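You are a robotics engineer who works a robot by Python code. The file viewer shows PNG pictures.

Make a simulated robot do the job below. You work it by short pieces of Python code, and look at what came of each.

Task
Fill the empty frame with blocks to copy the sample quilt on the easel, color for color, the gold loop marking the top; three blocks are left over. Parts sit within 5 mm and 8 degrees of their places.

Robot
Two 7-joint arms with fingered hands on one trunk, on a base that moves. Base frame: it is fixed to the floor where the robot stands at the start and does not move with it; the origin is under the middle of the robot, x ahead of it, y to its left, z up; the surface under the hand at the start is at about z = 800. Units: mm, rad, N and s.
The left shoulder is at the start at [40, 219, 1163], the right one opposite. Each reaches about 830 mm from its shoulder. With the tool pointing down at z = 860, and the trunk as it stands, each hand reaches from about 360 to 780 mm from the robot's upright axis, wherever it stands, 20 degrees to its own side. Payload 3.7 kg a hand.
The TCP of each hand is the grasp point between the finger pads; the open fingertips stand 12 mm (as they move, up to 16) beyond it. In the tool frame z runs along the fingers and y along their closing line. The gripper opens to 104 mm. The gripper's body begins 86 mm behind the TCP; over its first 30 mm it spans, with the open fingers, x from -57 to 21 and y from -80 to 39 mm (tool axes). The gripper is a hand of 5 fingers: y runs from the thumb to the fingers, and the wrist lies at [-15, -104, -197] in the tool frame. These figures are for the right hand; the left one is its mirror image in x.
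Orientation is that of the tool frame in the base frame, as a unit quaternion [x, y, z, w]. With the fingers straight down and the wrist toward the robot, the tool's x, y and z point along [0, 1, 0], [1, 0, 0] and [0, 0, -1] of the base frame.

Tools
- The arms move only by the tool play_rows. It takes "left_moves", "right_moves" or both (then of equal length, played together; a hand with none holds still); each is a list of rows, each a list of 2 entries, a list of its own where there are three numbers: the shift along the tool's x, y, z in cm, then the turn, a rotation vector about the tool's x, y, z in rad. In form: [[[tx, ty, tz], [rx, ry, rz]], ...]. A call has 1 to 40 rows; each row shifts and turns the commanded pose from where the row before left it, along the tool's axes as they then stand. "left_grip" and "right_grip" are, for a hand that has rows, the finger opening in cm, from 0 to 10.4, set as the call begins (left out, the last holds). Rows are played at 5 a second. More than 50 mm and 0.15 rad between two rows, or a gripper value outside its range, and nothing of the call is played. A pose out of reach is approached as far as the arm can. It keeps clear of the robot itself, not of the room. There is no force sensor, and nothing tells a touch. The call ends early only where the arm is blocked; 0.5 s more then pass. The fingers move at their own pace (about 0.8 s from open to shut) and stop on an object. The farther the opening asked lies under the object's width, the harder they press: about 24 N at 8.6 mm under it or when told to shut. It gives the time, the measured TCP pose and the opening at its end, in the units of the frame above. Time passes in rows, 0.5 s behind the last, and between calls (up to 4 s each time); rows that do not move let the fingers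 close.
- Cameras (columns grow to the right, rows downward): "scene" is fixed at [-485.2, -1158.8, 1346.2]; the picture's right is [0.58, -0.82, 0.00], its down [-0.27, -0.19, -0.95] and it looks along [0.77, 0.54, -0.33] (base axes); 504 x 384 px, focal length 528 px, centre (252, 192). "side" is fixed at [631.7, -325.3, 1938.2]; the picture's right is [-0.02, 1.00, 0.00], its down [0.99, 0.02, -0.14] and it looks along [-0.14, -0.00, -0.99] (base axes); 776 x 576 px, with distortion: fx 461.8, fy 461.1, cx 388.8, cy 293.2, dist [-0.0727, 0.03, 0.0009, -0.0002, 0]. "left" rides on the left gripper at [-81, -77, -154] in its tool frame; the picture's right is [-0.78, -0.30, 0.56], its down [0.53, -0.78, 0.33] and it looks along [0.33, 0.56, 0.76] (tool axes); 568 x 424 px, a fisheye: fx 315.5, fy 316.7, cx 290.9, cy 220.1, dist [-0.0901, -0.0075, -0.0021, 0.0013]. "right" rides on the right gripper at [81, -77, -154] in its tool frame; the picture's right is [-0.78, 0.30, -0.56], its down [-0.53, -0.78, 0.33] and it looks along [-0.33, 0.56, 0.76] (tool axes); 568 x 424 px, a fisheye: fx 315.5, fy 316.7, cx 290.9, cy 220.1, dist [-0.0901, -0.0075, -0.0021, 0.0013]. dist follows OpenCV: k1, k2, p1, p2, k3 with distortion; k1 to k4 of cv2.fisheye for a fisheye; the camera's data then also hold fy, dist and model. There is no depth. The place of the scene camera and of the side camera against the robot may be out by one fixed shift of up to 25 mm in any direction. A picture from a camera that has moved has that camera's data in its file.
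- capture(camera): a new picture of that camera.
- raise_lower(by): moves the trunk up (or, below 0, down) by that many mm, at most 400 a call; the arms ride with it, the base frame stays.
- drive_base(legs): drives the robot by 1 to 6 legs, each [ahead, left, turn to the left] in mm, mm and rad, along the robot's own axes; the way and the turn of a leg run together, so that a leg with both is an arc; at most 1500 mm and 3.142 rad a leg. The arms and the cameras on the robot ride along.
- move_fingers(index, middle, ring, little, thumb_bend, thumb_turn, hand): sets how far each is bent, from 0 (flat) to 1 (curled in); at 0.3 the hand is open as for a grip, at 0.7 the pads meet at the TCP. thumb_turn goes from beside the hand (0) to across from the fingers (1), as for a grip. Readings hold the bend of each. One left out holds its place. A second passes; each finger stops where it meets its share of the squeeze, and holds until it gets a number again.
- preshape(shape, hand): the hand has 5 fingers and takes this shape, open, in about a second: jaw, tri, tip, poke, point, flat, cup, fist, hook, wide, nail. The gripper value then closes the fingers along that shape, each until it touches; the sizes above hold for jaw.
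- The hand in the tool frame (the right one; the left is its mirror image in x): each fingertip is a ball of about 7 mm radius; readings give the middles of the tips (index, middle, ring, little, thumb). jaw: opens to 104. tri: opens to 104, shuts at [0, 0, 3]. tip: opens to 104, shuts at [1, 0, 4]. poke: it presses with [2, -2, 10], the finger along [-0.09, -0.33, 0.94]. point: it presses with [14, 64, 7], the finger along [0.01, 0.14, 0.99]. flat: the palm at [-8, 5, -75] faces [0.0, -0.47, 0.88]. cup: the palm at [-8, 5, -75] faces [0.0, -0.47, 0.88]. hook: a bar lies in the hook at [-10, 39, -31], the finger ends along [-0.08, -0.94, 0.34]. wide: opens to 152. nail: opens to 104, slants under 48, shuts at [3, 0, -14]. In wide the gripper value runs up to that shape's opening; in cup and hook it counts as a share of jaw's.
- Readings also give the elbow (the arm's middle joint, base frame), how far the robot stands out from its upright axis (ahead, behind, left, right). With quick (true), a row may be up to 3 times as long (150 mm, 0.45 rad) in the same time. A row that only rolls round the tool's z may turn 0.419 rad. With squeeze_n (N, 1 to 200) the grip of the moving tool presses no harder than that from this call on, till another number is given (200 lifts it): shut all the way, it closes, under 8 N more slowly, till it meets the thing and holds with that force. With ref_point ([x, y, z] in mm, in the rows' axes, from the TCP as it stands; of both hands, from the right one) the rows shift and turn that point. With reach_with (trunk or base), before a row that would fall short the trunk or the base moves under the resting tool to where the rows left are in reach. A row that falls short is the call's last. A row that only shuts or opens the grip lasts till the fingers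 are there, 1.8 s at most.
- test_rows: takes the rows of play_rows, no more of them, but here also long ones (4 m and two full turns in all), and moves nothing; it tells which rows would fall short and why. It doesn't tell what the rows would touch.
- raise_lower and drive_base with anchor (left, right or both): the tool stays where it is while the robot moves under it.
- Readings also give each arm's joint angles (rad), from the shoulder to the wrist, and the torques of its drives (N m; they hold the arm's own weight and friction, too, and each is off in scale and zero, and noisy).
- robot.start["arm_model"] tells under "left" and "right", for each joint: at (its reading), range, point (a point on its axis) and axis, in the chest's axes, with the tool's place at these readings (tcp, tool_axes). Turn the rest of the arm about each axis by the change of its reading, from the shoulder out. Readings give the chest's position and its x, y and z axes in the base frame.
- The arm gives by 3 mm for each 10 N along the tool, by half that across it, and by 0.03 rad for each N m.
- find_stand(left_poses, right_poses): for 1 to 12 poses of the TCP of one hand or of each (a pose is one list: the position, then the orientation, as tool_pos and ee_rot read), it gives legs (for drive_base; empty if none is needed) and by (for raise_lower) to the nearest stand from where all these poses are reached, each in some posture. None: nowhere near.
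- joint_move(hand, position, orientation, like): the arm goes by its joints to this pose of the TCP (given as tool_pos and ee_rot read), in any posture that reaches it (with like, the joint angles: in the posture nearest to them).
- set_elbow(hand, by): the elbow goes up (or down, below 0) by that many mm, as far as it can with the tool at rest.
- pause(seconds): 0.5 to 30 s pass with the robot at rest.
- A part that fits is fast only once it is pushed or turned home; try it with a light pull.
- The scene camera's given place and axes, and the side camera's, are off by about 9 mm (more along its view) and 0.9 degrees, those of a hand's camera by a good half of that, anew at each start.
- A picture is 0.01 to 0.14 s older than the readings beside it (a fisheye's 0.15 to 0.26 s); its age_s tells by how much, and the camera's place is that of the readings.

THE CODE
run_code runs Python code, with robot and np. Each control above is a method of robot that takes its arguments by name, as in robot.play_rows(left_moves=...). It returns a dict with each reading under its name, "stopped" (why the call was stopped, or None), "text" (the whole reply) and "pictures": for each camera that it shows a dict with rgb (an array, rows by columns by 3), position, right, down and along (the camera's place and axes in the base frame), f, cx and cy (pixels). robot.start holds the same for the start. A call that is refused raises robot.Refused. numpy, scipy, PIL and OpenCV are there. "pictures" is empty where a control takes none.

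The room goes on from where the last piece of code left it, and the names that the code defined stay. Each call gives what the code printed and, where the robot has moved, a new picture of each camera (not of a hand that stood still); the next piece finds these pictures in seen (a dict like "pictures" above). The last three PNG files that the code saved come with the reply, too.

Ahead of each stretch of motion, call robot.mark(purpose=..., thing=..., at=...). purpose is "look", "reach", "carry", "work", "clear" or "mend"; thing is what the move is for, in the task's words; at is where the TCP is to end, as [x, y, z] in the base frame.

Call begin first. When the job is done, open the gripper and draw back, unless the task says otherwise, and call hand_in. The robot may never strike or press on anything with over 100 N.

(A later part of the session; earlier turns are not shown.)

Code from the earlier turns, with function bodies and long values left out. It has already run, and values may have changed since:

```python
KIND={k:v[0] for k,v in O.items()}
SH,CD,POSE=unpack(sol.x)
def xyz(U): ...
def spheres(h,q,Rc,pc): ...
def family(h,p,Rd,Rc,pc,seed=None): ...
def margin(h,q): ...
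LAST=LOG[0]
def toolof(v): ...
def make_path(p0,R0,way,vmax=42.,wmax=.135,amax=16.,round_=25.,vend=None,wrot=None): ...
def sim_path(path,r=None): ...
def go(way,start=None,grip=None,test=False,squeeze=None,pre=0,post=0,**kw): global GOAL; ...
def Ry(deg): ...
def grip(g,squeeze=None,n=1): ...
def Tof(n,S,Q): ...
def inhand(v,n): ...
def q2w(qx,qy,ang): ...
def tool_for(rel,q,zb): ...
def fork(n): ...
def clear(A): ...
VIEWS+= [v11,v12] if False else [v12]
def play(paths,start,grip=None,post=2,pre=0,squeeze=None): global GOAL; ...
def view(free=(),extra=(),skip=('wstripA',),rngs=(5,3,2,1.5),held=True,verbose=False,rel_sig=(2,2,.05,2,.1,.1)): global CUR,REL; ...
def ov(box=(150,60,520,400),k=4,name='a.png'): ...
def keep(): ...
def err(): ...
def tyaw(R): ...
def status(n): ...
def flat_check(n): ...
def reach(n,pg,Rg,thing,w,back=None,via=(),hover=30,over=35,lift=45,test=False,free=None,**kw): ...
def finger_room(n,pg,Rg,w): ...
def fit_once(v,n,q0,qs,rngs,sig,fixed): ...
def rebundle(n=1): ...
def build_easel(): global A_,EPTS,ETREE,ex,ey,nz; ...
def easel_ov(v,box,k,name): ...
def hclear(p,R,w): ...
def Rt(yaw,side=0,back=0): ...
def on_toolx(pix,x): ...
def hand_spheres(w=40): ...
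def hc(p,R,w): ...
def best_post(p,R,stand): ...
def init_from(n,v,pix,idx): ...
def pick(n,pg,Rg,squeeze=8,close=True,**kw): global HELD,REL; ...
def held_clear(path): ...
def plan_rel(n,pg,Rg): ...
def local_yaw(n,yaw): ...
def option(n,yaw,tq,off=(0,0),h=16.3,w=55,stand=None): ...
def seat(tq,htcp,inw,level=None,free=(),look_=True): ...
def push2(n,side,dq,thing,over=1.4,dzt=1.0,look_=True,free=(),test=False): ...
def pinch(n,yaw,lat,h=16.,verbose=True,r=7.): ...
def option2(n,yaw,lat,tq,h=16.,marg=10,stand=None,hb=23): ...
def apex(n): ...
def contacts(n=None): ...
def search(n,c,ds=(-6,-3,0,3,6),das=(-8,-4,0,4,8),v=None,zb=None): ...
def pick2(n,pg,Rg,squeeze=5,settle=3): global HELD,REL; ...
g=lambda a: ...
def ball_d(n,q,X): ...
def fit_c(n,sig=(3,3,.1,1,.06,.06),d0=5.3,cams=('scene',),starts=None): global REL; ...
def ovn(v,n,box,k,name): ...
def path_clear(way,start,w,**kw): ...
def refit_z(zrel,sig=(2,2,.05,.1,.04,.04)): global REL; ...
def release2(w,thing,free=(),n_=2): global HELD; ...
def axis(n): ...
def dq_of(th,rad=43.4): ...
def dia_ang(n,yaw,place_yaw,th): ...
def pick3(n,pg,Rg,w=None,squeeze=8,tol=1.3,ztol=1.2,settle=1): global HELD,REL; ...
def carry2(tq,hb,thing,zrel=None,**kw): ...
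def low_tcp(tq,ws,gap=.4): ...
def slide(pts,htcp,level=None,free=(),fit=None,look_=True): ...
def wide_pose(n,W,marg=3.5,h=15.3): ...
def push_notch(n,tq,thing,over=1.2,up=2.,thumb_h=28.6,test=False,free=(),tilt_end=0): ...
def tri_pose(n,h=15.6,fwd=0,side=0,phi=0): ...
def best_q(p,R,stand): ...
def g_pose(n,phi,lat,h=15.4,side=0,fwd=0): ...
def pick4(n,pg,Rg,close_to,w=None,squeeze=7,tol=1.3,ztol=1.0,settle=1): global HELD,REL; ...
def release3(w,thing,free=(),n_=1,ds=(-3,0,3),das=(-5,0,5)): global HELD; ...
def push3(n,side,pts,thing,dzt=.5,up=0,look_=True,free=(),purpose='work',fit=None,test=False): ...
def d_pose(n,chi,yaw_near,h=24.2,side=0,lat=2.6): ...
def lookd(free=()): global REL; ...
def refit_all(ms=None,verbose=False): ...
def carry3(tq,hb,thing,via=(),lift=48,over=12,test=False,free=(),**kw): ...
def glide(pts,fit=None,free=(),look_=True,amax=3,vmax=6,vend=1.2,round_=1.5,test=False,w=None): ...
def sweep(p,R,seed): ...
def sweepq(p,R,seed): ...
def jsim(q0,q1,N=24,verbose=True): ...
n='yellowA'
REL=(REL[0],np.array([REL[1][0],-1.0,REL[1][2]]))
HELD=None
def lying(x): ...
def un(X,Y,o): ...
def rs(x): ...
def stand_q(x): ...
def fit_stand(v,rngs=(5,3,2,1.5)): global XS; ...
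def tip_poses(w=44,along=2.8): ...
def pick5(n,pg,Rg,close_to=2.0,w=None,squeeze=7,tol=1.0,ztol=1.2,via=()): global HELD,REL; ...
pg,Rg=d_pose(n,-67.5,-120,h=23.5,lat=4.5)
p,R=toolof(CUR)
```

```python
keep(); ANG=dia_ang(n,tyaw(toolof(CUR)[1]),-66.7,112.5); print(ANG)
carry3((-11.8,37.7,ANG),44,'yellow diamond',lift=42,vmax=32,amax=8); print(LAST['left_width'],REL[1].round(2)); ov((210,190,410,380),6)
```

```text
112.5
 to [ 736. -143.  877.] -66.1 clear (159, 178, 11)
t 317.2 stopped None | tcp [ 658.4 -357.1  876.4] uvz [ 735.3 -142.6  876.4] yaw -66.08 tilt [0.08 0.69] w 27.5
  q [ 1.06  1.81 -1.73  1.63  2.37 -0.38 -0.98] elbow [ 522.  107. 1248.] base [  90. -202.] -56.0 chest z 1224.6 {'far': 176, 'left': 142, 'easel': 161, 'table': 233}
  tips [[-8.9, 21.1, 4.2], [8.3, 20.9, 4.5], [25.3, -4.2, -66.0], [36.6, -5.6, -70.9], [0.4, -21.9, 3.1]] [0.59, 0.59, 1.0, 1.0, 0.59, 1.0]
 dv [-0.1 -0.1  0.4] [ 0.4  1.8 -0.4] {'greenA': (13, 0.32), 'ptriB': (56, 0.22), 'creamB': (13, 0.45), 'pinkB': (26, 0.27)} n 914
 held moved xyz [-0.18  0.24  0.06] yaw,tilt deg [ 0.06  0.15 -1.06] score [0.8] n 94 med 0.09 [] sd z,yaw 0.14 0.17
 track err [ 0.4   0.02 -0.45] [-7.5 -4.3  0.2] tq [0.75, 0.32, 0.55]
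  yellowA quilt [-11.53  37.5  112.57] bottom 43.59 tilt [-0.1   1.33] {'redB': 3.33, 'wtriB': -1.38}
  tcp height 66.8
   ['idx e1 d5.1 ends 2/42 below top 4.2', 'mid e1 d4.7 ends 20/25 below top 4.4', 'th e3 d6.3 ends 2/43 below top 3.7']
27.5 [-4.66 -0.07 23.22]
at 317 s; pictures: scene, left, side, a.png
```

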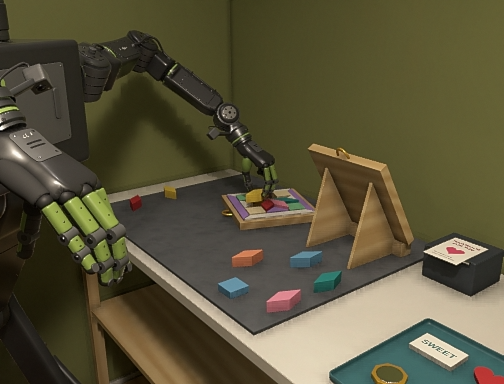

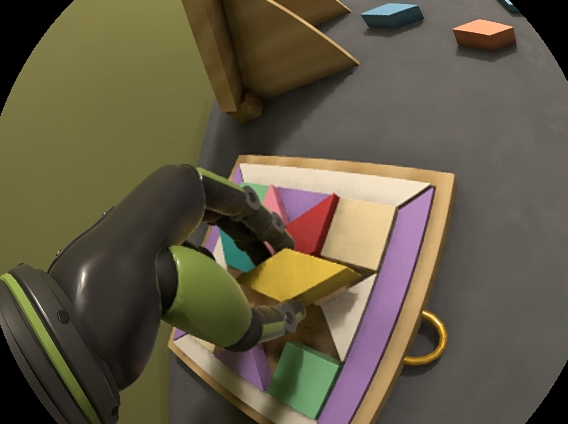

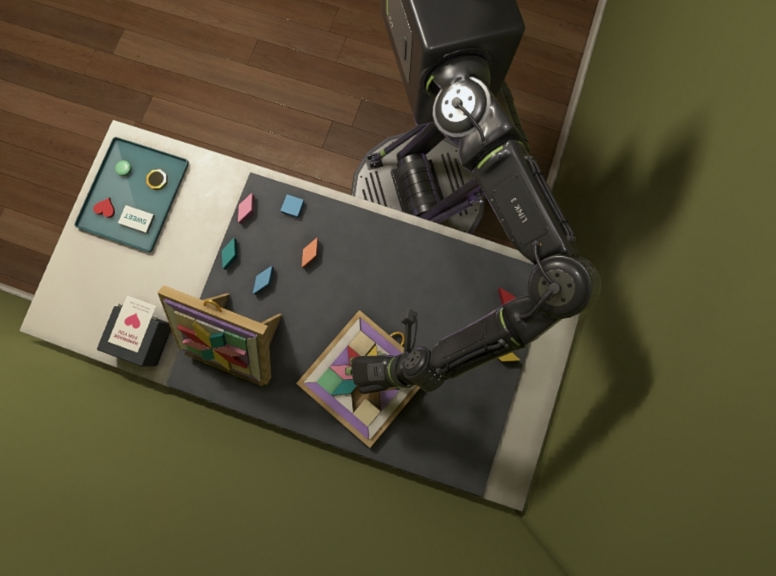

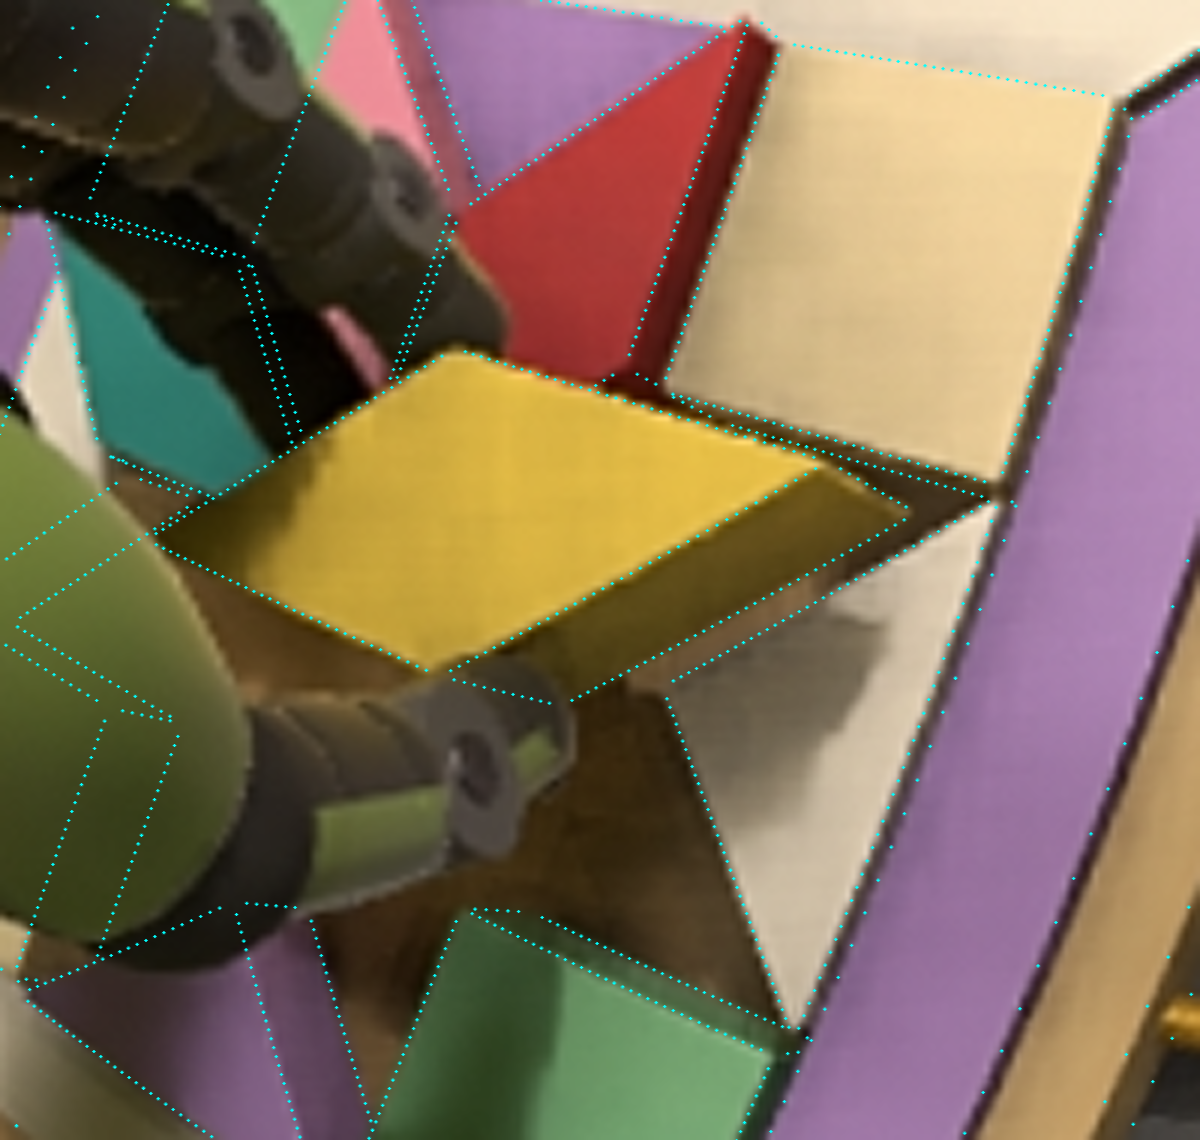

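```python
keep(); low_tcp((-17,39.5,ANG),(28,38))
glide([(-12.2,37.2,ANG,34.8),(-14.2,35.6,ANG,33.2)]); ov((210,190,410,380),6)
```

```text
lowest tcp 51.1 drop 12.8 {'midN/redB28': 0.3}
   (-12.2, 37.2, 112.5, 34.8) tcp 57.9 {'redB': 2.65, 'wtriB': -0.74} {}
   (-14.2, 35.6, 112.5, 33.2) tcp 56.3 {'redB': 0.1, 'tealB': 1.73, 'pinkB': 1.08, 'wtriB': 1.81} {}
  rows 6
 dv [ 1.2 -0.2 -1. ] [-0.2  2.5  0.9] {'blueS': (2, 0.33), 'greenA': (12, 0.27), 'ptriA': (37, 0.22), 'creamB': (19, 0.33), 'tealB': (5, 0.35), 'pinkB': (24, 0.36)} n 929
 held moved xyz [0.08 0.12 0.04] yaw,tilt deg [ 0.02  0.16 -0.08] score [0.82] n 94 med 0.09 [] sd z,yaw 0.14 0.16
 track err [-0.37  0.04 -0.07] [ 1.5 -7.1  1. ] tq [-0.15, 0.38, 0.4]
  yellowA quilt [-14.13  35.82 112.57] bottom 33.13 tilt [-0.38  0.39] {'creamA': 3.54, 'redB': 0.3, 'tealB': 1.98, 'pinkB': 1.33, 'wtriB': 1.65}
  tcp height 56.3
at 319 s; pictures: scene, left, side, a.png
```

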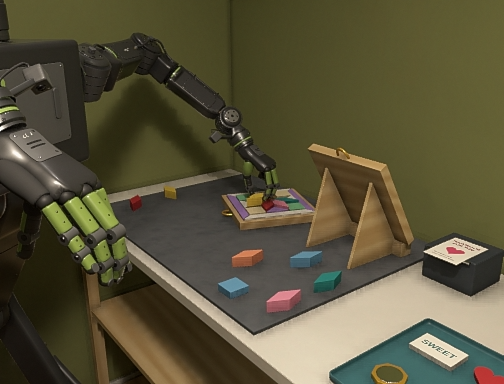

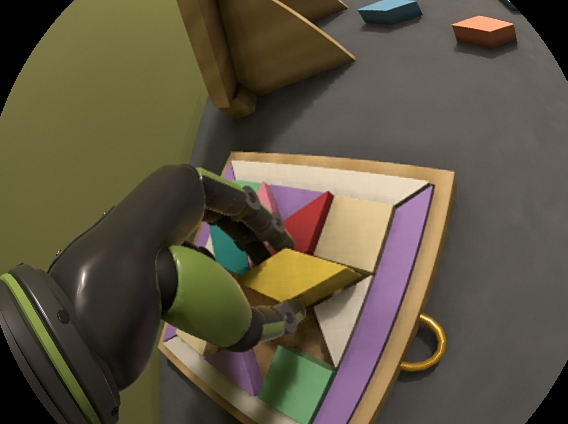

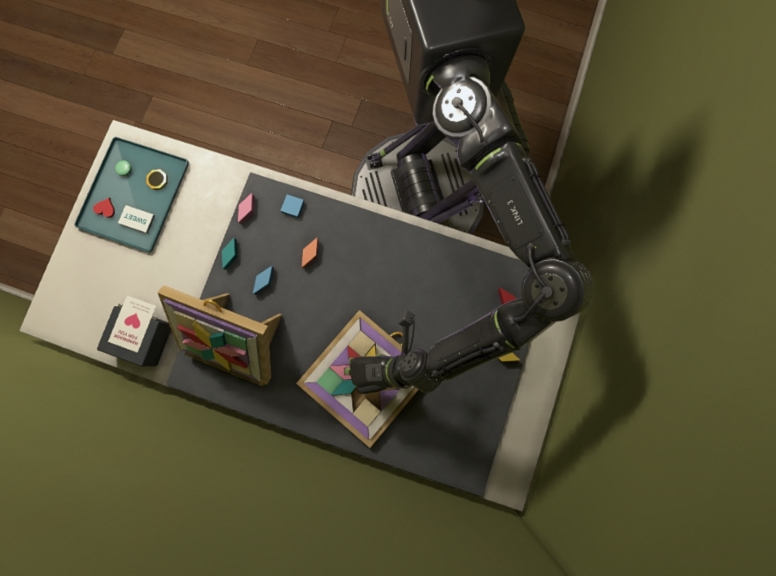

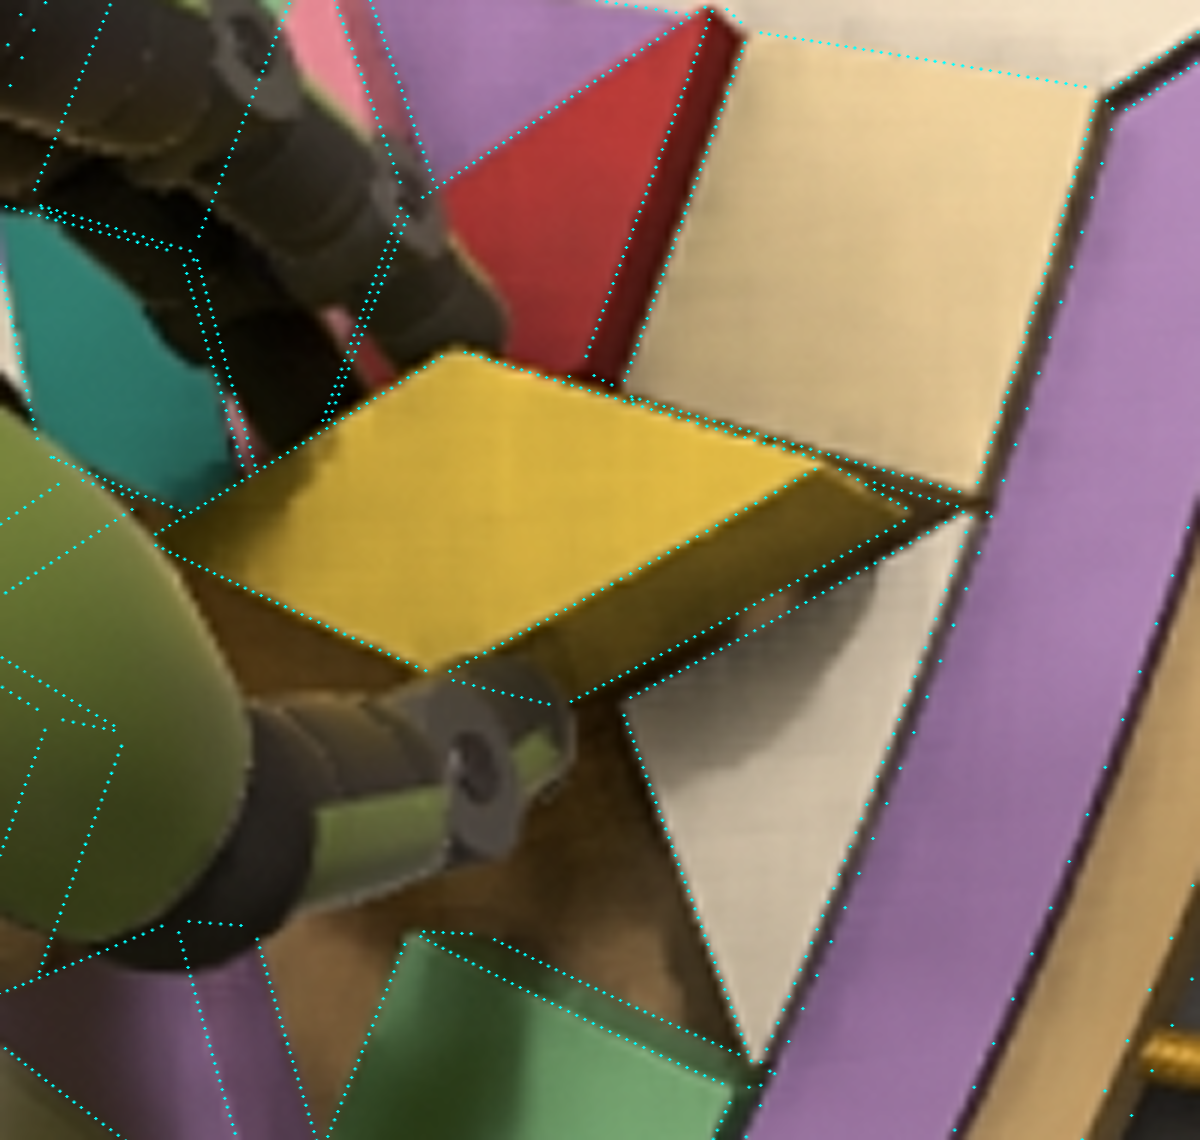

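```python
keep(); glide([(-14.3,36.2,ANG,28.9),(-17.5,39.9,ANG,28.4)],vend=1.0); print(finger_room(n,*toolof(CUR),38)); ov((210,190,410,380),6)
```

```text
(-14.3, 36.2, 112.5, 28.9) tcp 52.0 {'redB': 0.46, 'tealB': 2.08, 'pinkB': 1.43, 'wtriB': 1.45} {'idx/redB': 2.2, 'mid/redB': 1.8, 'idxN/redB': 1.7, 'midN/redB': 1.4}
   (-17.5, 39.9, 112.5, 28.4) tcp 51.5 {'creamA': 0.16, 'pstripB': 1.56, 'redB': 0.8, 'tealB': 2.79, 'pinkB': 1.78, 'wtriB': 1.06} {'idx/redB': 1.7, 'mid/redB': 1.3, 'idxN/redB': 1.2, 'midN/redB': 0.9}
  rows 5
 dv [ 1.  -0.2 -0.6] [-0.9  2.2  1.2] {'greenA': (11, 0.32), 'ptriA': (32, 0.24), 'redB': (47, 0.64), 'creamB': (22, 0.44), 'pinkB': (16, 0.45)} n 900
 held moved xyz [ 0.13 -0.05  0.04] yaw,tilt deg [ 0.14 -0.1  -0.39] score [0.85] n 68 med 0.08 [] sd z,yaw 0.14 0.17
 track err [ 0.14 -0.1   0.28] [-0.5 -1.4  1.9] tq [-0.14, 0.38, 0.31]
  yellowA quilt [-17.44  39.57 112.75] bottom 28.71 tilt [-0.01  0.49] {'creamA': 0.23, 'pstripB': 1.96, 'redB': 0.58, 'tealB': 2.61, 'pinkB': 1.75, 'wtriB': 1.42}
  tcp height 51.8
{'idx/redB': 2.0, 'mid/redB': 1.7, 'idxN/redB': 1.6, 'midN/redB': 1.2, 'midN/pinkB': 4.7}
at 320 s; pictures: scene, left, side, a.png
```

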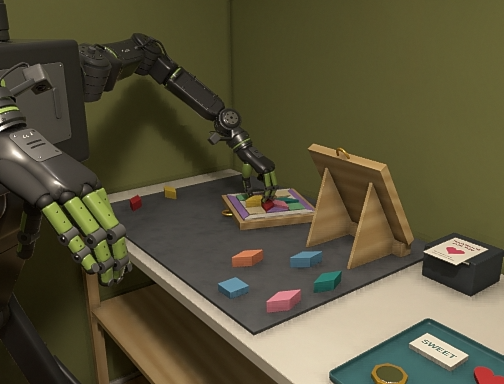

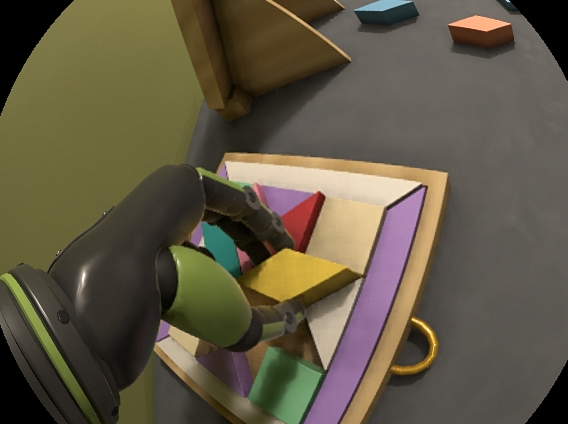

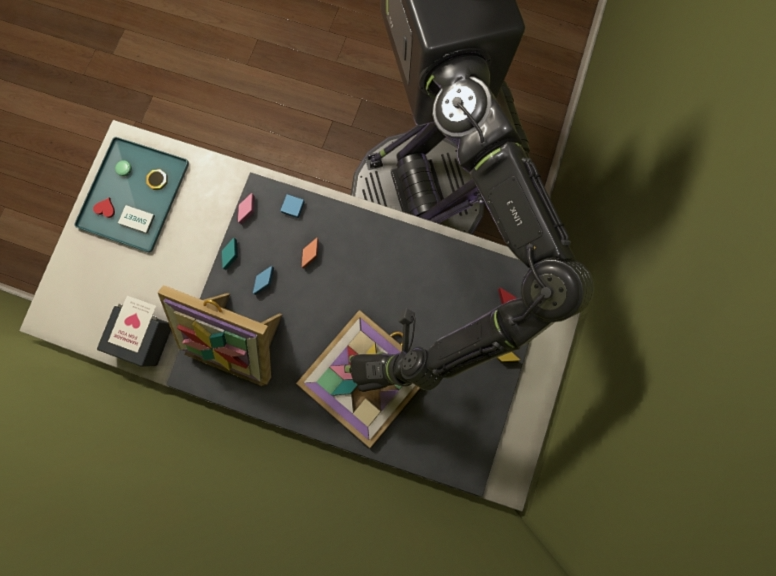

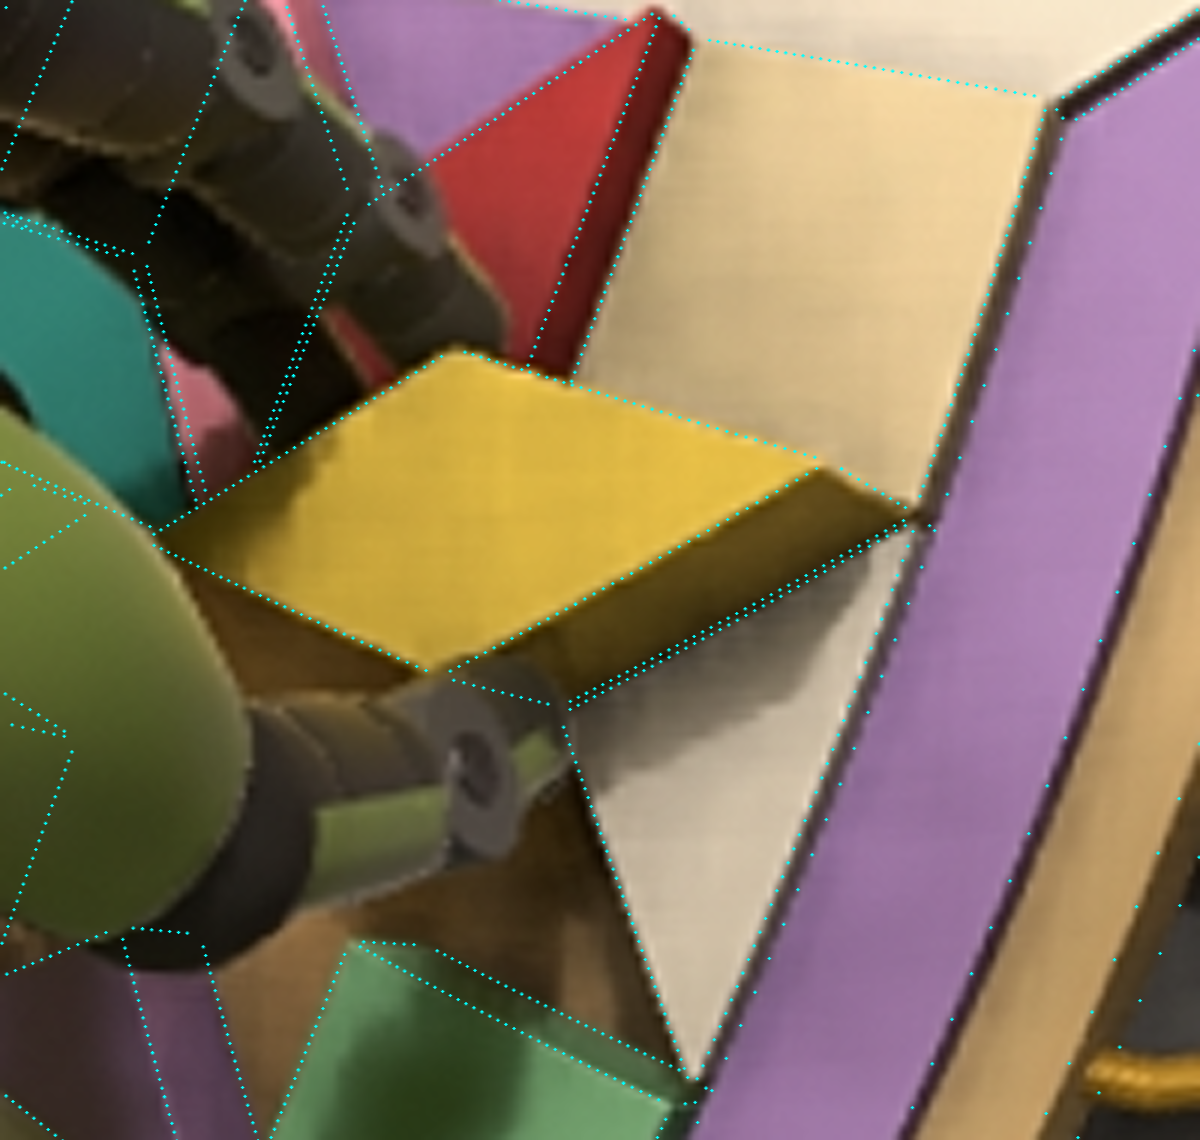

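```python
keep(); fork('redB'); release3(3.8,'yellow diamond',n_=2,free=('redB',)); status('redB'); ov((210,190,410,380),6)
```

```text
dv [ 1.  -0.2 -0.6] [-1.   2.2  1.2] {'greenA': (10, 0.75), 'ptriA': (33, 0.24), 'redB': (69, 0.65), 'creamB': (20, 0.46), 'tealB': (4, 0.55), 'pinkB': (15, 0.29)} n 910
 search 0.94 [0.7, 0.7, 0.72, 0.94, 0.94]
   yellowA moved [0.13 0.  ] -0.07
   redB moved [-0.12 -1.06] -0.29
 dv [ 1.  -0.2 -0.6] [-1.2  2.4  1.3] {'pstripA': (4, 0.27), 'greenA': (10, 0.77), 'ptriA': (33, 0.25), 'yellowA': (44, 0.09), 'redB': (51, 0.11), 'creamB': (20, 0.41), 'tealB': (4, 0.61), 'pinkB': (14, 0.3)} n 938
  yellowA quilt [-14.25  35.82 113.05] bottom 15.17 tilt None {'creamA': 3.2, 'redB': 1.19, 'tealB': 2.17, 'pinkB': 1.51, 'wtriB': 1.97}
  redB quilt [-41.5   16.45 -22.87] bottom 15.17 tilt None {'creamA': 0.72, 'ptriA': -0.27, 'yellowA': 1.19, 'wstripB': -0.02, 'tealB': 1.68, 'pinkB': -0.25}
at 322 s; pictures: scene, left, side, a.png
```

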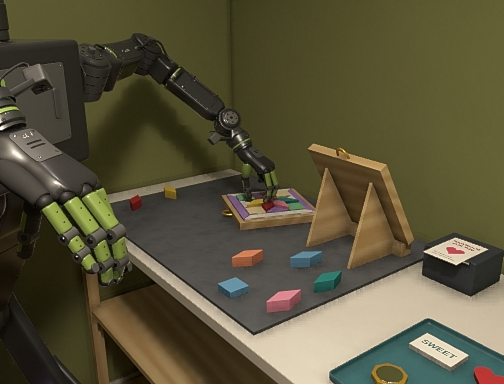

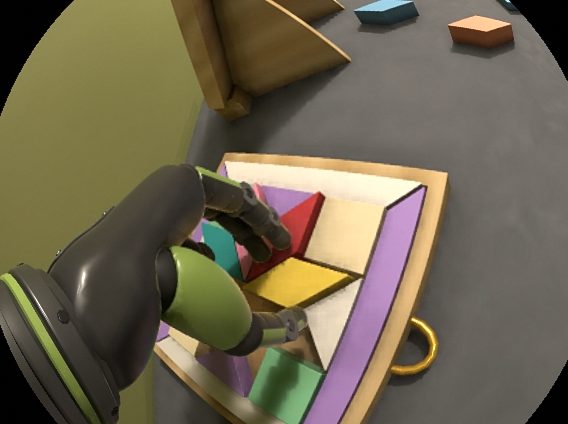

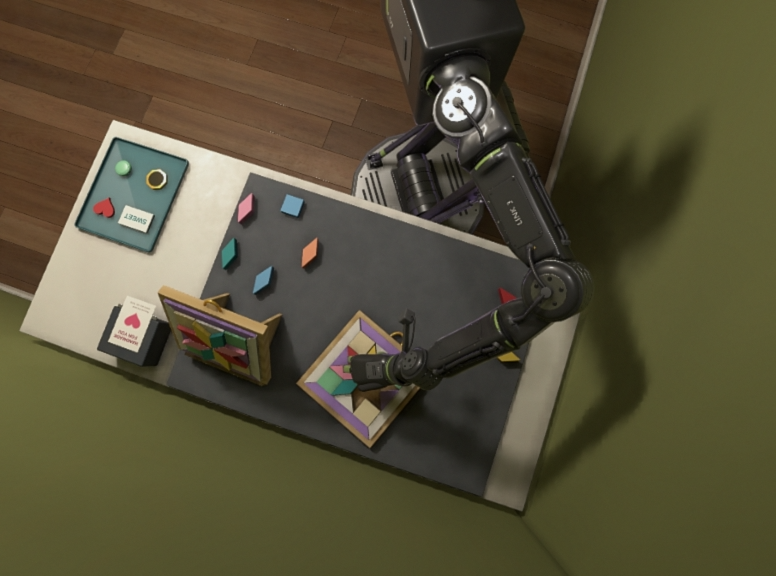

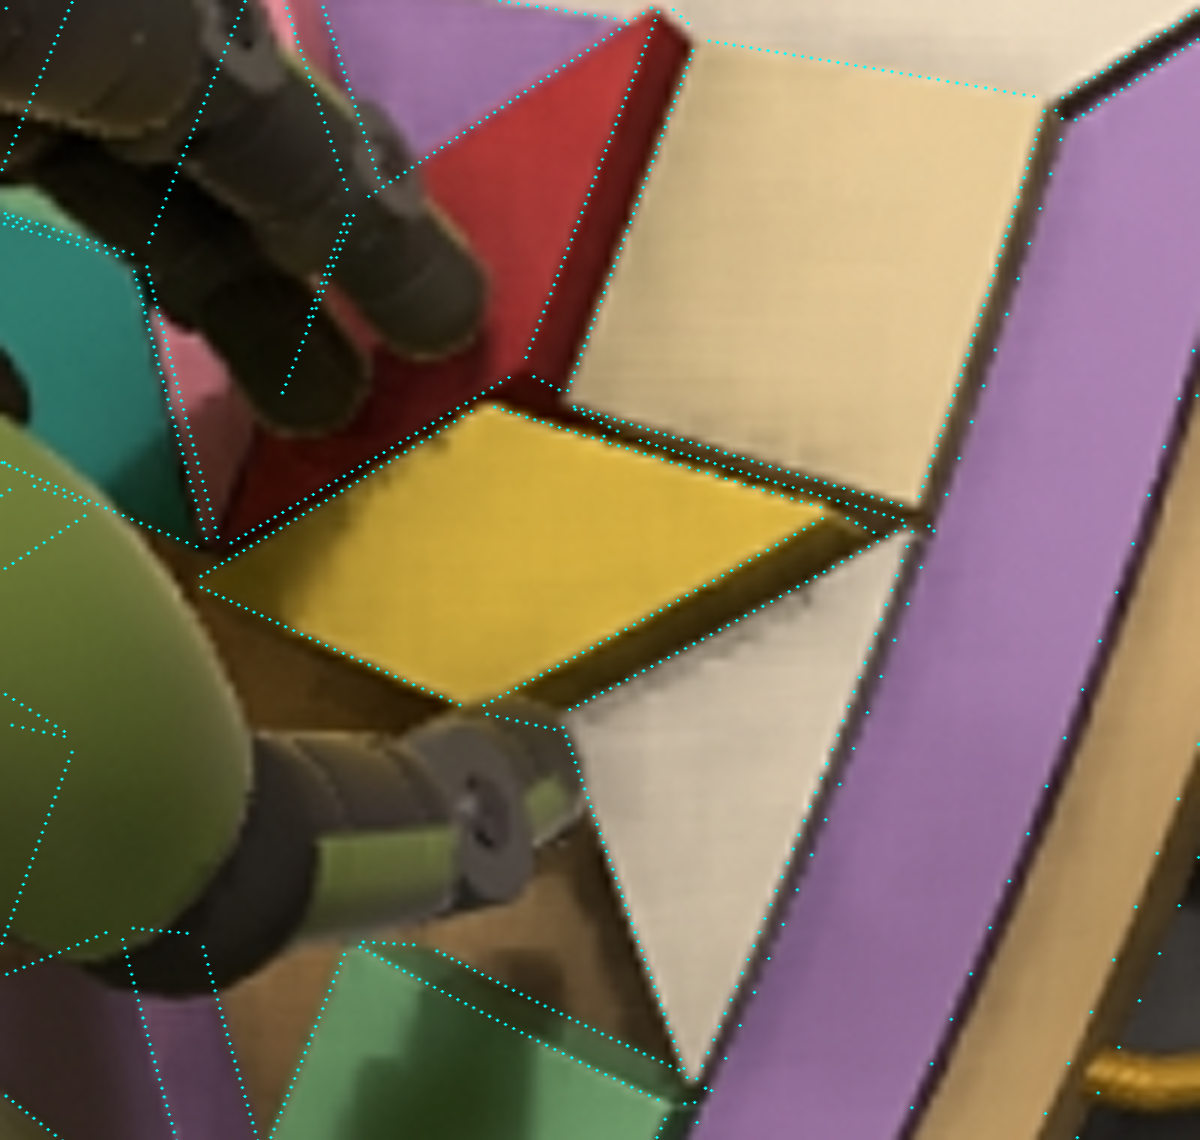

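```python
print(flat_check(n)); keep()
n='tealA'; pg,Rg=d_pose(n,-67.5,-66,h=23.5,lat=4.5); print(hclear(pg,Rg,44),hclear(pg+[0,0,30],Rg,44),hclear(pg+[0,0,60],Rg,44),finger_room(n,pg,Rg,44))
p,R=toolof(CUR)
for vu in ((590,-330),(570,-340)):
    via=[(xyz([*vu,SH['z0']+85]),Ry(-66))]
    way=[(p+[0,0,30],R)]+via+[(pg+[0,0,55],Rg),(pg+[0,0,28],Rg)]
    print(path_clear(way,(p,R),44,round_=30)); reach(n,pg,Rg,'teal diamond',None,via=via,hover=28,over=27,lift=30,test=True)
```

```text
held moved xyz [-0.41  0.63  0.73] yaw,tilt deg [ 0.    0.79 -0.11] score [0.95, 0.95, 0.95, 0.95, 0.64, 0.95, 0.95] n 78 med 0.1 [] sd z,yaw 0.83 0.26
  yellowA quilt [-14.02  36.54 113.05] bottom 15.9 tilt [-0.79 -0.12] {'creamA': 3.43, 'redB': 1.86, 'tealB': 2.85, 'pinkB': 2.18, 'wtriB': 1.3}
(np.float64(0.7291317311130623), np.float64(0.8014307477888422))
   tealA yaw -66.0 lat 4.5 w 31.7 [('idx', 'y22.9 e1 ends 2/43 ang 0'), ('mid', 'y22.9 e1 ends 20/25 ang 0'), ('th', 'y-22.9 e3 ends 2/43 ang -0')]
easel 49(17) far 316(7) mat 26(15) easel 56(17) far 316(7) mat 56(15) easel 62(17) far 316(7) mat 86(15) {}
(55, 180, 15)
 to [ 597. -559.  833.] -66.0
17 rows every row is in reach (np.True_, 0.36, {'far': 179, 'left': 141, 'easel': 55, 'table': 183}, array([ 0.97,  0.75, -1.19,  1.49,  0.77, -0.94,  0.64]))
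(55, 180, 15)
 to [ 597. -559.  833.] -66.0
17 rows every row is in reach (np.True_, 0.32, {'far': 179, 'left': 141, 'easel': 55, 'table': 184}, array([ 0.98,  0.75, -1.21,  1.49,  0.78, -0.93,  0.65]))
at 322 s; pictures: scene, side
```

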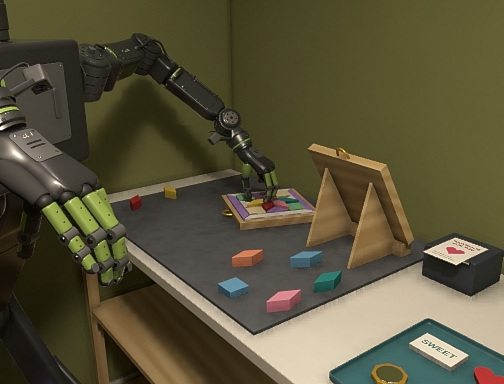

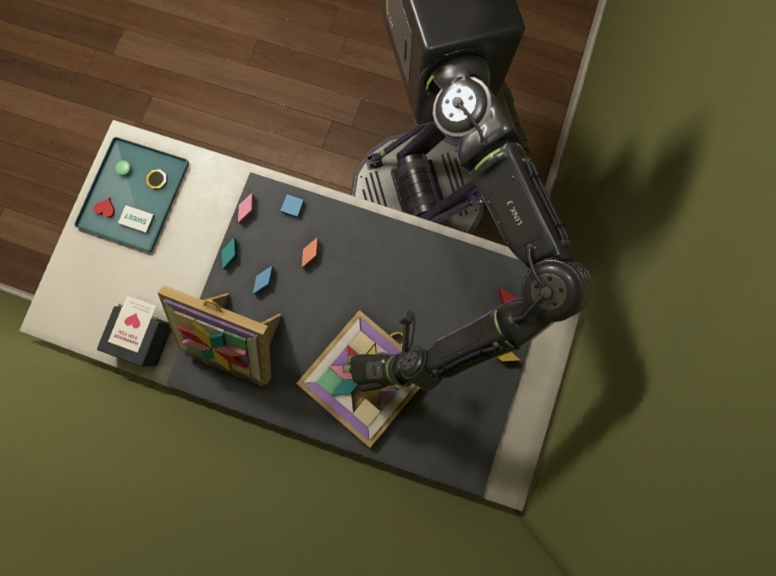

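```python
via=[(xyz([600,-335,SH['z0']+85]),Ry(-66))]
print(path_clear([(p+[0,0,30],R)]+via+[(pg+[0,0,55],Rg),(pg+[0,0,28],Rg)],(p,R),44,round_=45))
reach(n,pg,Rg,'teal diamond',None,via=via,hover=28,over=27,lift=30,round_=45); ov((220,190,400,370),6)
```

```text
(55, 180, 15)
 to [ 597. -559.  833.] -66.0
t 326.3 stopped None | tcp [ 400.3 -711.   861.9] uvz [ 595.6 -557.7  861.9] yaw -66.31 tilt [-0.67 -0.27] w 37.3
  q [ 0.91  0.75 -1.1   1.51  0.78 -0.97  0.59] elbow [ 574. -160. 1082.] base [  90. -202.] -56.0 chest z 1224.0 {'far': 315, 'left': 367, 'easel': 55, 'table': 181}
  tips [[-8.2, 25.0, 4.5], [8.5, 25.3, 5.0], [25.5, -6.8, -55.8], [36.1, -7.7, -61.5], [1.1, -26.1, 3.5]] [0.55, 0.56, 0.95, 0.96, 0.56, 1.0]
   tealA moved [-0.07 -0.17] 0.05
 dv [ 0.8 -2.5 -0.6] [-0.3 -0.7 -0.3] {'tealA': (114, 0.09)} n 383
 track err [-2.48 -0.12  1.43] [ 3.4  9.6 -7.7] tq [3.54, -0.23, 0.64]
at 326 s; pictures: scene, left, side, a.png
```

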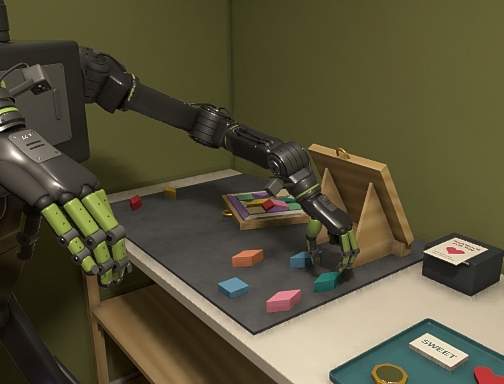

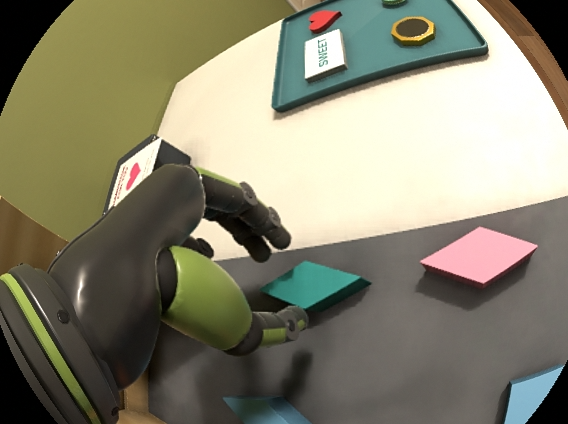

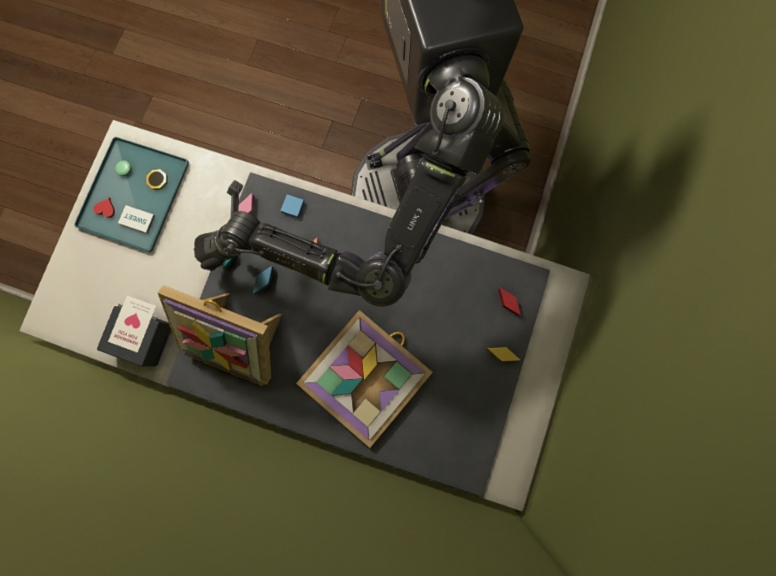

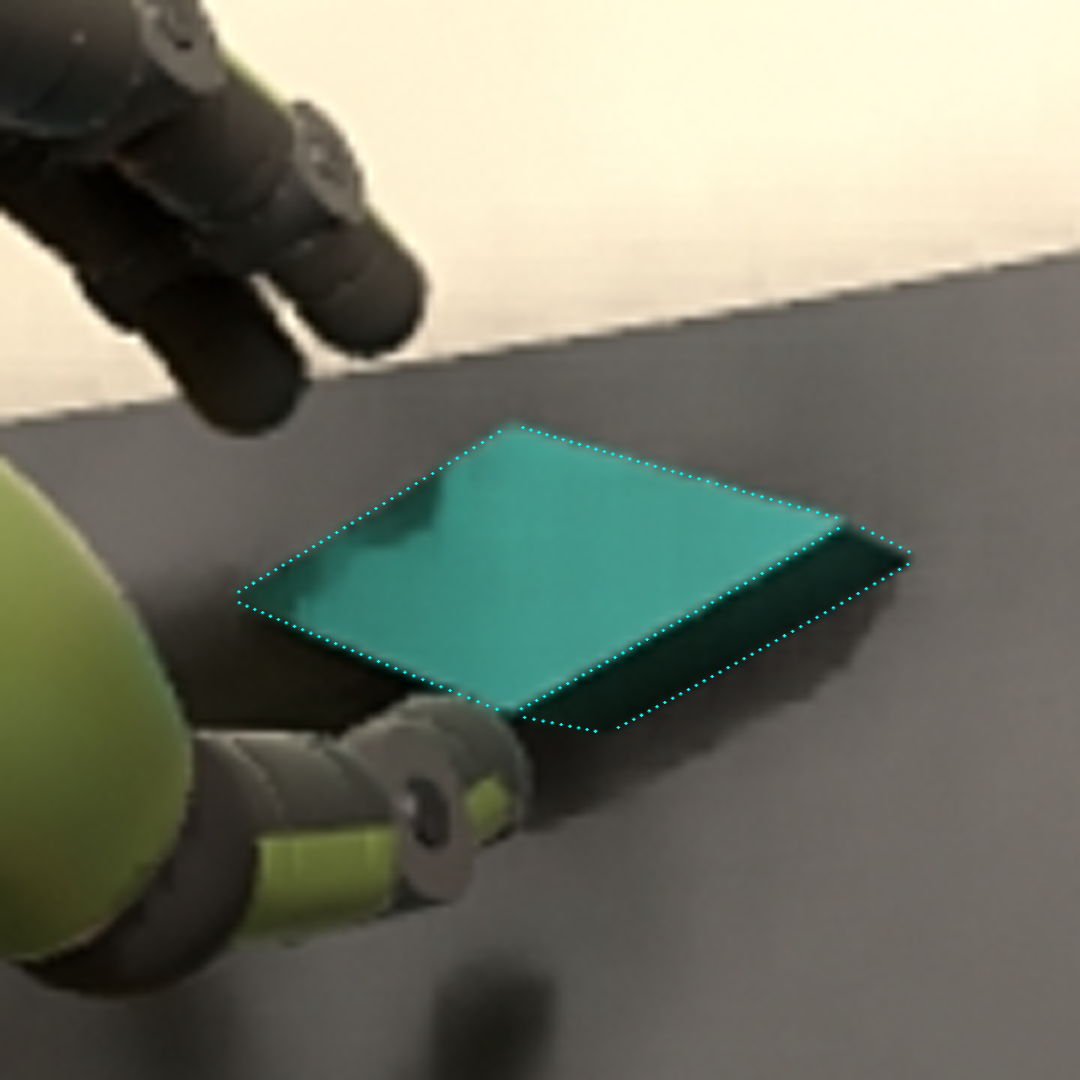

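```python
keep(); Rc=np.array(LAST['chest axes']).T; pc=np.array(LAST['chest position']); qn=np.array(LAST['left_joint angles']); p,R=toolof(CUR)
def sim_from(q,path):
    r=dict(LAST); r['left_joint angles']=q; return sim_path(path,r)
def job(m,chi,yn,th,py):
    a,b=d_pose(m,chi,yn,h=23.5,lat=4.5); rel=plan_rel(m,a,b); an=dia_ang(m,tyaw(b),py,th); c,d=tool_for(rel,q2w(*dq_of(th,43.5),an),SH['z0']+28); return a,b,c,d
import io,contextlib
def legs(seq,start):
    out=[]; cur=start
    for k,(m,chi,yn,th,py) in enumerate(seq):
        with contextlib.redirect_stdout(io.StringIO()): a,b,c,d=job(m,chi,yn,th,py)
        v1=[(xyz([600,-335,SH['z0']+85]),Ry(np.mean([tyaw(b),tyaw(d)])))] if m=='tealA' else []
        out.append((m+' pick',make_path(*cur,([(cur[0]+[0,0,30],cur[1]),(a+[0,0,55],b)] if k else [])+[(a,b)],vmax=42,round_=30)))
        out.append((m+' place',make_path(a,b,[(a+[0,0,48],b)]+v1+[(c+[0,0,28],d),(c,d)],vmax=38,round_=30))); cur=(c,d)
    return out
F=family('left',p,R,Rc,pc,seed=qn); F=sorted(F,key=lambda q:spheres('left',q,Rc,pc)[3,2])
for q in F[::2]:
    A=spheres('left',q,Rc,pc); print(int(A[3,2]),q.round(2),round(float(margin('left',q)),2),{k:int(x) for k,x in clear(A).items()})
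SEQ=[('tealA',-67.5,-66,67.5,-111.7),('yellowB',-67.5,21,-67.5,-66.7),('redA',-67.5,-13,-22.5,-21.7)]
LG=legs(SEQ,(p,R))
for z in (1082,1030,990,960):
    q=min(F,key=lambda q:abs(spheres('left',q,Rc,pc)[3,2]-z)); print('start elbow',int(spheres('left',q,Rc,pc)[3,2]))
    for nm,pa in LG:
        o=sim_from(q,pa); q=o[3]; print('   ',nm,o[0],o[1],o[2],q,int(spheres('left',q,Rc,pc)[3,2]))
```

```text
956 [ 0.5   0.06  0.04  1.5   0.19 -1.38 -0.21] 0.46 {'far': 317, 'left': 367, 'easel': 57, 'table': 55}
958 [ 0.5   0.15 -0.06  1.5   0.26 -1.36 -0.12] 0.55 {'far': 317, 'left': 367, 'easel': 57, 'table': 57}
964 [ 0.51  0.24 -0.16  1.5   0.33 -1.33 -0.03] 0.64 {'far': 317, 'left': 367, 'easel': 57, 'table': 63}
972 [ 0.53  0.32 -0.27  1.5   0.4  -1.29  0.06] 0.71 {'far': 317, 'left': 367, 'easel': 57, 'table': 71}
983 [ 0.56  0.4  -0.37  1.5   0.47 -1.26  0.15] 0.75 {'far': 317, 'left': 367, 'easel': 57, 'table': 82}
997 [ 0.6   0.48 -0.49  1.5   0.53 -1.21  0.23] 0.79 {'far': 317, 'left': 367, 'easel': 57, 'table': 96}
1028 [ 0.7   0.61 -0.72  1.5   0.64 -1.12  0.39] 0.89 {'far': 317, 'left': 367, 'easel': 57, 'table': 127}
1063 [ 0.84  0.7  -0.97  1.5   0.73 -1.02  0.53] 0.99 {'far': 317, 'left': 367, 'easel': 57, 'table': 162}
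1098 [ 1.    0.76 -1.24  1.5   0.81 -0.92  0.65] 1.01 {'far': 317, 'left': 367, 'easel': 57, 'table': 186}
1132 [ 1.17  0.79 -1.5   1.5   0.87 -0.82  0.77] 1.01 {'far': 316, 'left': 367, 'easel': 57, 'table': 195}
1166 [ 1.35  0.78 -1.77  1.5   0.91 -0.71  0.89] 0.8 {'far': 311, 'left': 367, 'easel': 57, 'table': 203}
1200 [ 1.51  0.74 -2.03  1.5   0.94 -0.6   1.03] 0.54 {'far': 310, 'left': 367, 'easel': 57, 'table': 212}
1233 [ 1.66  0.66 -2.28  1.5   0.95 -0.49  1.19] 0.29 {'far': 317, 'left': 367, 'easel': 57, 'table': 220}
1262 [ 1.77  0.57 -2.5   1.5   0.9  -0.37  1.4 ] 0.07 {'far': 317, 'left': 367, 'easel': 57, 'table': 227}
start elbow 1080
    tealA pick True 1.03 {'far': 315, 'left': 367, 'easel': 49, 'table': 157} [ 0.88  0.71 -1.12  1.44  0.72 -0.91  0.6 ] 1069
    tealA place True 0.21 {'far': 120, 'left': 178, 'easel': 51, 'table': 165} [ 0.68  1.59 -1.35  1.13  2.65 -1.09 -1.92] 1216
    yellowB pick True 0.03 {'far': 120, 'left': 78, 'easel': 180, 'table': 219} [ 0.8   2.11 -2.27  1.95  2.8   0.58 -0.27] 1319
    yellowB place True 0.03 {'far': 94, 'left': 107, 'easel': 156, 'table': 214} [ 1.02  1.58 -1.66  1.18  2.59 -0.59 -1.22] 1213
    redA pick False 0.03 {'far': 94, 'left': 51, 'easel': 156, 'table': 218} [ 1.16  2.54 -2.54  2.05  1.73  0.35 -0.27] 1310
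    redA place False 0.03 {'far': 111, 'left': 60, 'easel': 170, 'table': 228} [-0.49  1.96 -0.66  1.61  2.83  0.18 -0.42] 1312
start elbow 1028
    tealA pick True 0.9 {'far': 315, 'left': 367, 'easel': 49, 'table': 118} [ 0.67  0.59 -0.74  1.44  0.6  -1.05  0.39] 1020
    tealA place True 0.17 {'far': 120, 'left': 189, 'easel': 51, 'table': 121} [ 0.25  1.59 -0.93  1.13  2.67 -1.08 -1.93] 1217
    yellowB pick True 0.03 {'far': 120, 'left': 78, 'easel': 180, 'table': 219} [ 0.8   2.11 -2.27  1.95  2.8   0.58 -0.27] 1319
    yellowB place True 0.03 {'far': 94, 'left': 107, 'easel': 156, 'table': 214} [ 1.02  1.58 -1.66  1.18  2.59 -0.59 -1.22] 1213
    redA pick False 0.03 {'far': 94, 'left': 51, 'easel': 156, 'table': 218} [ 1.16  2.54 -2.54  2.05  1.73  0.35 -0.27] 1310
    redA place False 0.03 {'far': 111, 'left': 60, 'easel': 170, 'table': 228} [-0.49  1.96 -0.66  1.61  2.83  0.18 -0.42] 1312
start elbow 988
    tealA pick True 0.06 {'far': 315, 'left': 367, 'easel': 49, 'table': 84} [ 0.59 -0.33  0.57  1.44 -0.17 -1.28 -0.68] 981
    tealA place False 0.03 {'far': 120, 'left': 262, 'easel': 51, 'table': 25} [ 0.11  0.78  0.8   1.13  1.09 -1.92 -1.67] 1011
    yellowB pick True 0.03 {'far': 120, 'left': 107, 'easel': 180, 'table': 16} [-0.07  0.09  1.78  1.95  0.3  -1.45 -0.36] 911
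    yellowB place True 0.34 {'far': 94, 'left': 107, 'easel': 156, 'table': 16} [ 0.24  0.67  0.9   1.18  0.78 -1.58 -1.09] 994
    redA pick True 0.18 {'far': 94, 'left': 93, 'easel': 156, 'table': 24} [-0.28 -0.13  1.98  2.04  0.91 -1.67 -0.95] 921
    redA place True 0.22 {'far': 111, 'left': 93, 'easel': 170, 'table': 14} [ 0.22  0.38  1.06  1.61  0.28 -1.46 -0.45] 945
start elbow 960
    tealA pick True 0.29 {'far': 315, 'left': 367, 'easel': 49, 'table': 53} [ 0.49 -0.11  0.25  1.44  0.03 -1.3  -0.41] 954
    tealA place True 0.03 {'far': 120, 'left': 262, 'easel': 51, 'table': 22} [ 0.11  0.78  0.8   1.13  1.09 -1.92 -1.67] 1011
    yellowB pick True 0.03 {'far': 120, 'left': 107, 'easel': 180, 'table': 16} [-0.07  0.09  1.78  1.95  0.3  -1.45 -0.36] 911
    yellowB place True 0.34 {'far': 94, 'left': 107, 'easel': 156, 'table': 16} [ 0.24  0.67  0.9   1.18  0.78 -1.58 -1.09] 994
    redA pick True 0.18 {'far': 94, 'left': 93, 'easel': 156, 'table': 24} [-0.28 -0.13  1.98  2.04  0.91 -1.67 -0.95] 921
    redA place True 0.22 {'far': 111, 'left': 93, 'easel': 170, 'table': 14} [ 0.22  0.38  1.06  1.61  0.28 -1.46 -0.45] 945
at 326 s; pictures: none, as the robot has not moved
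```

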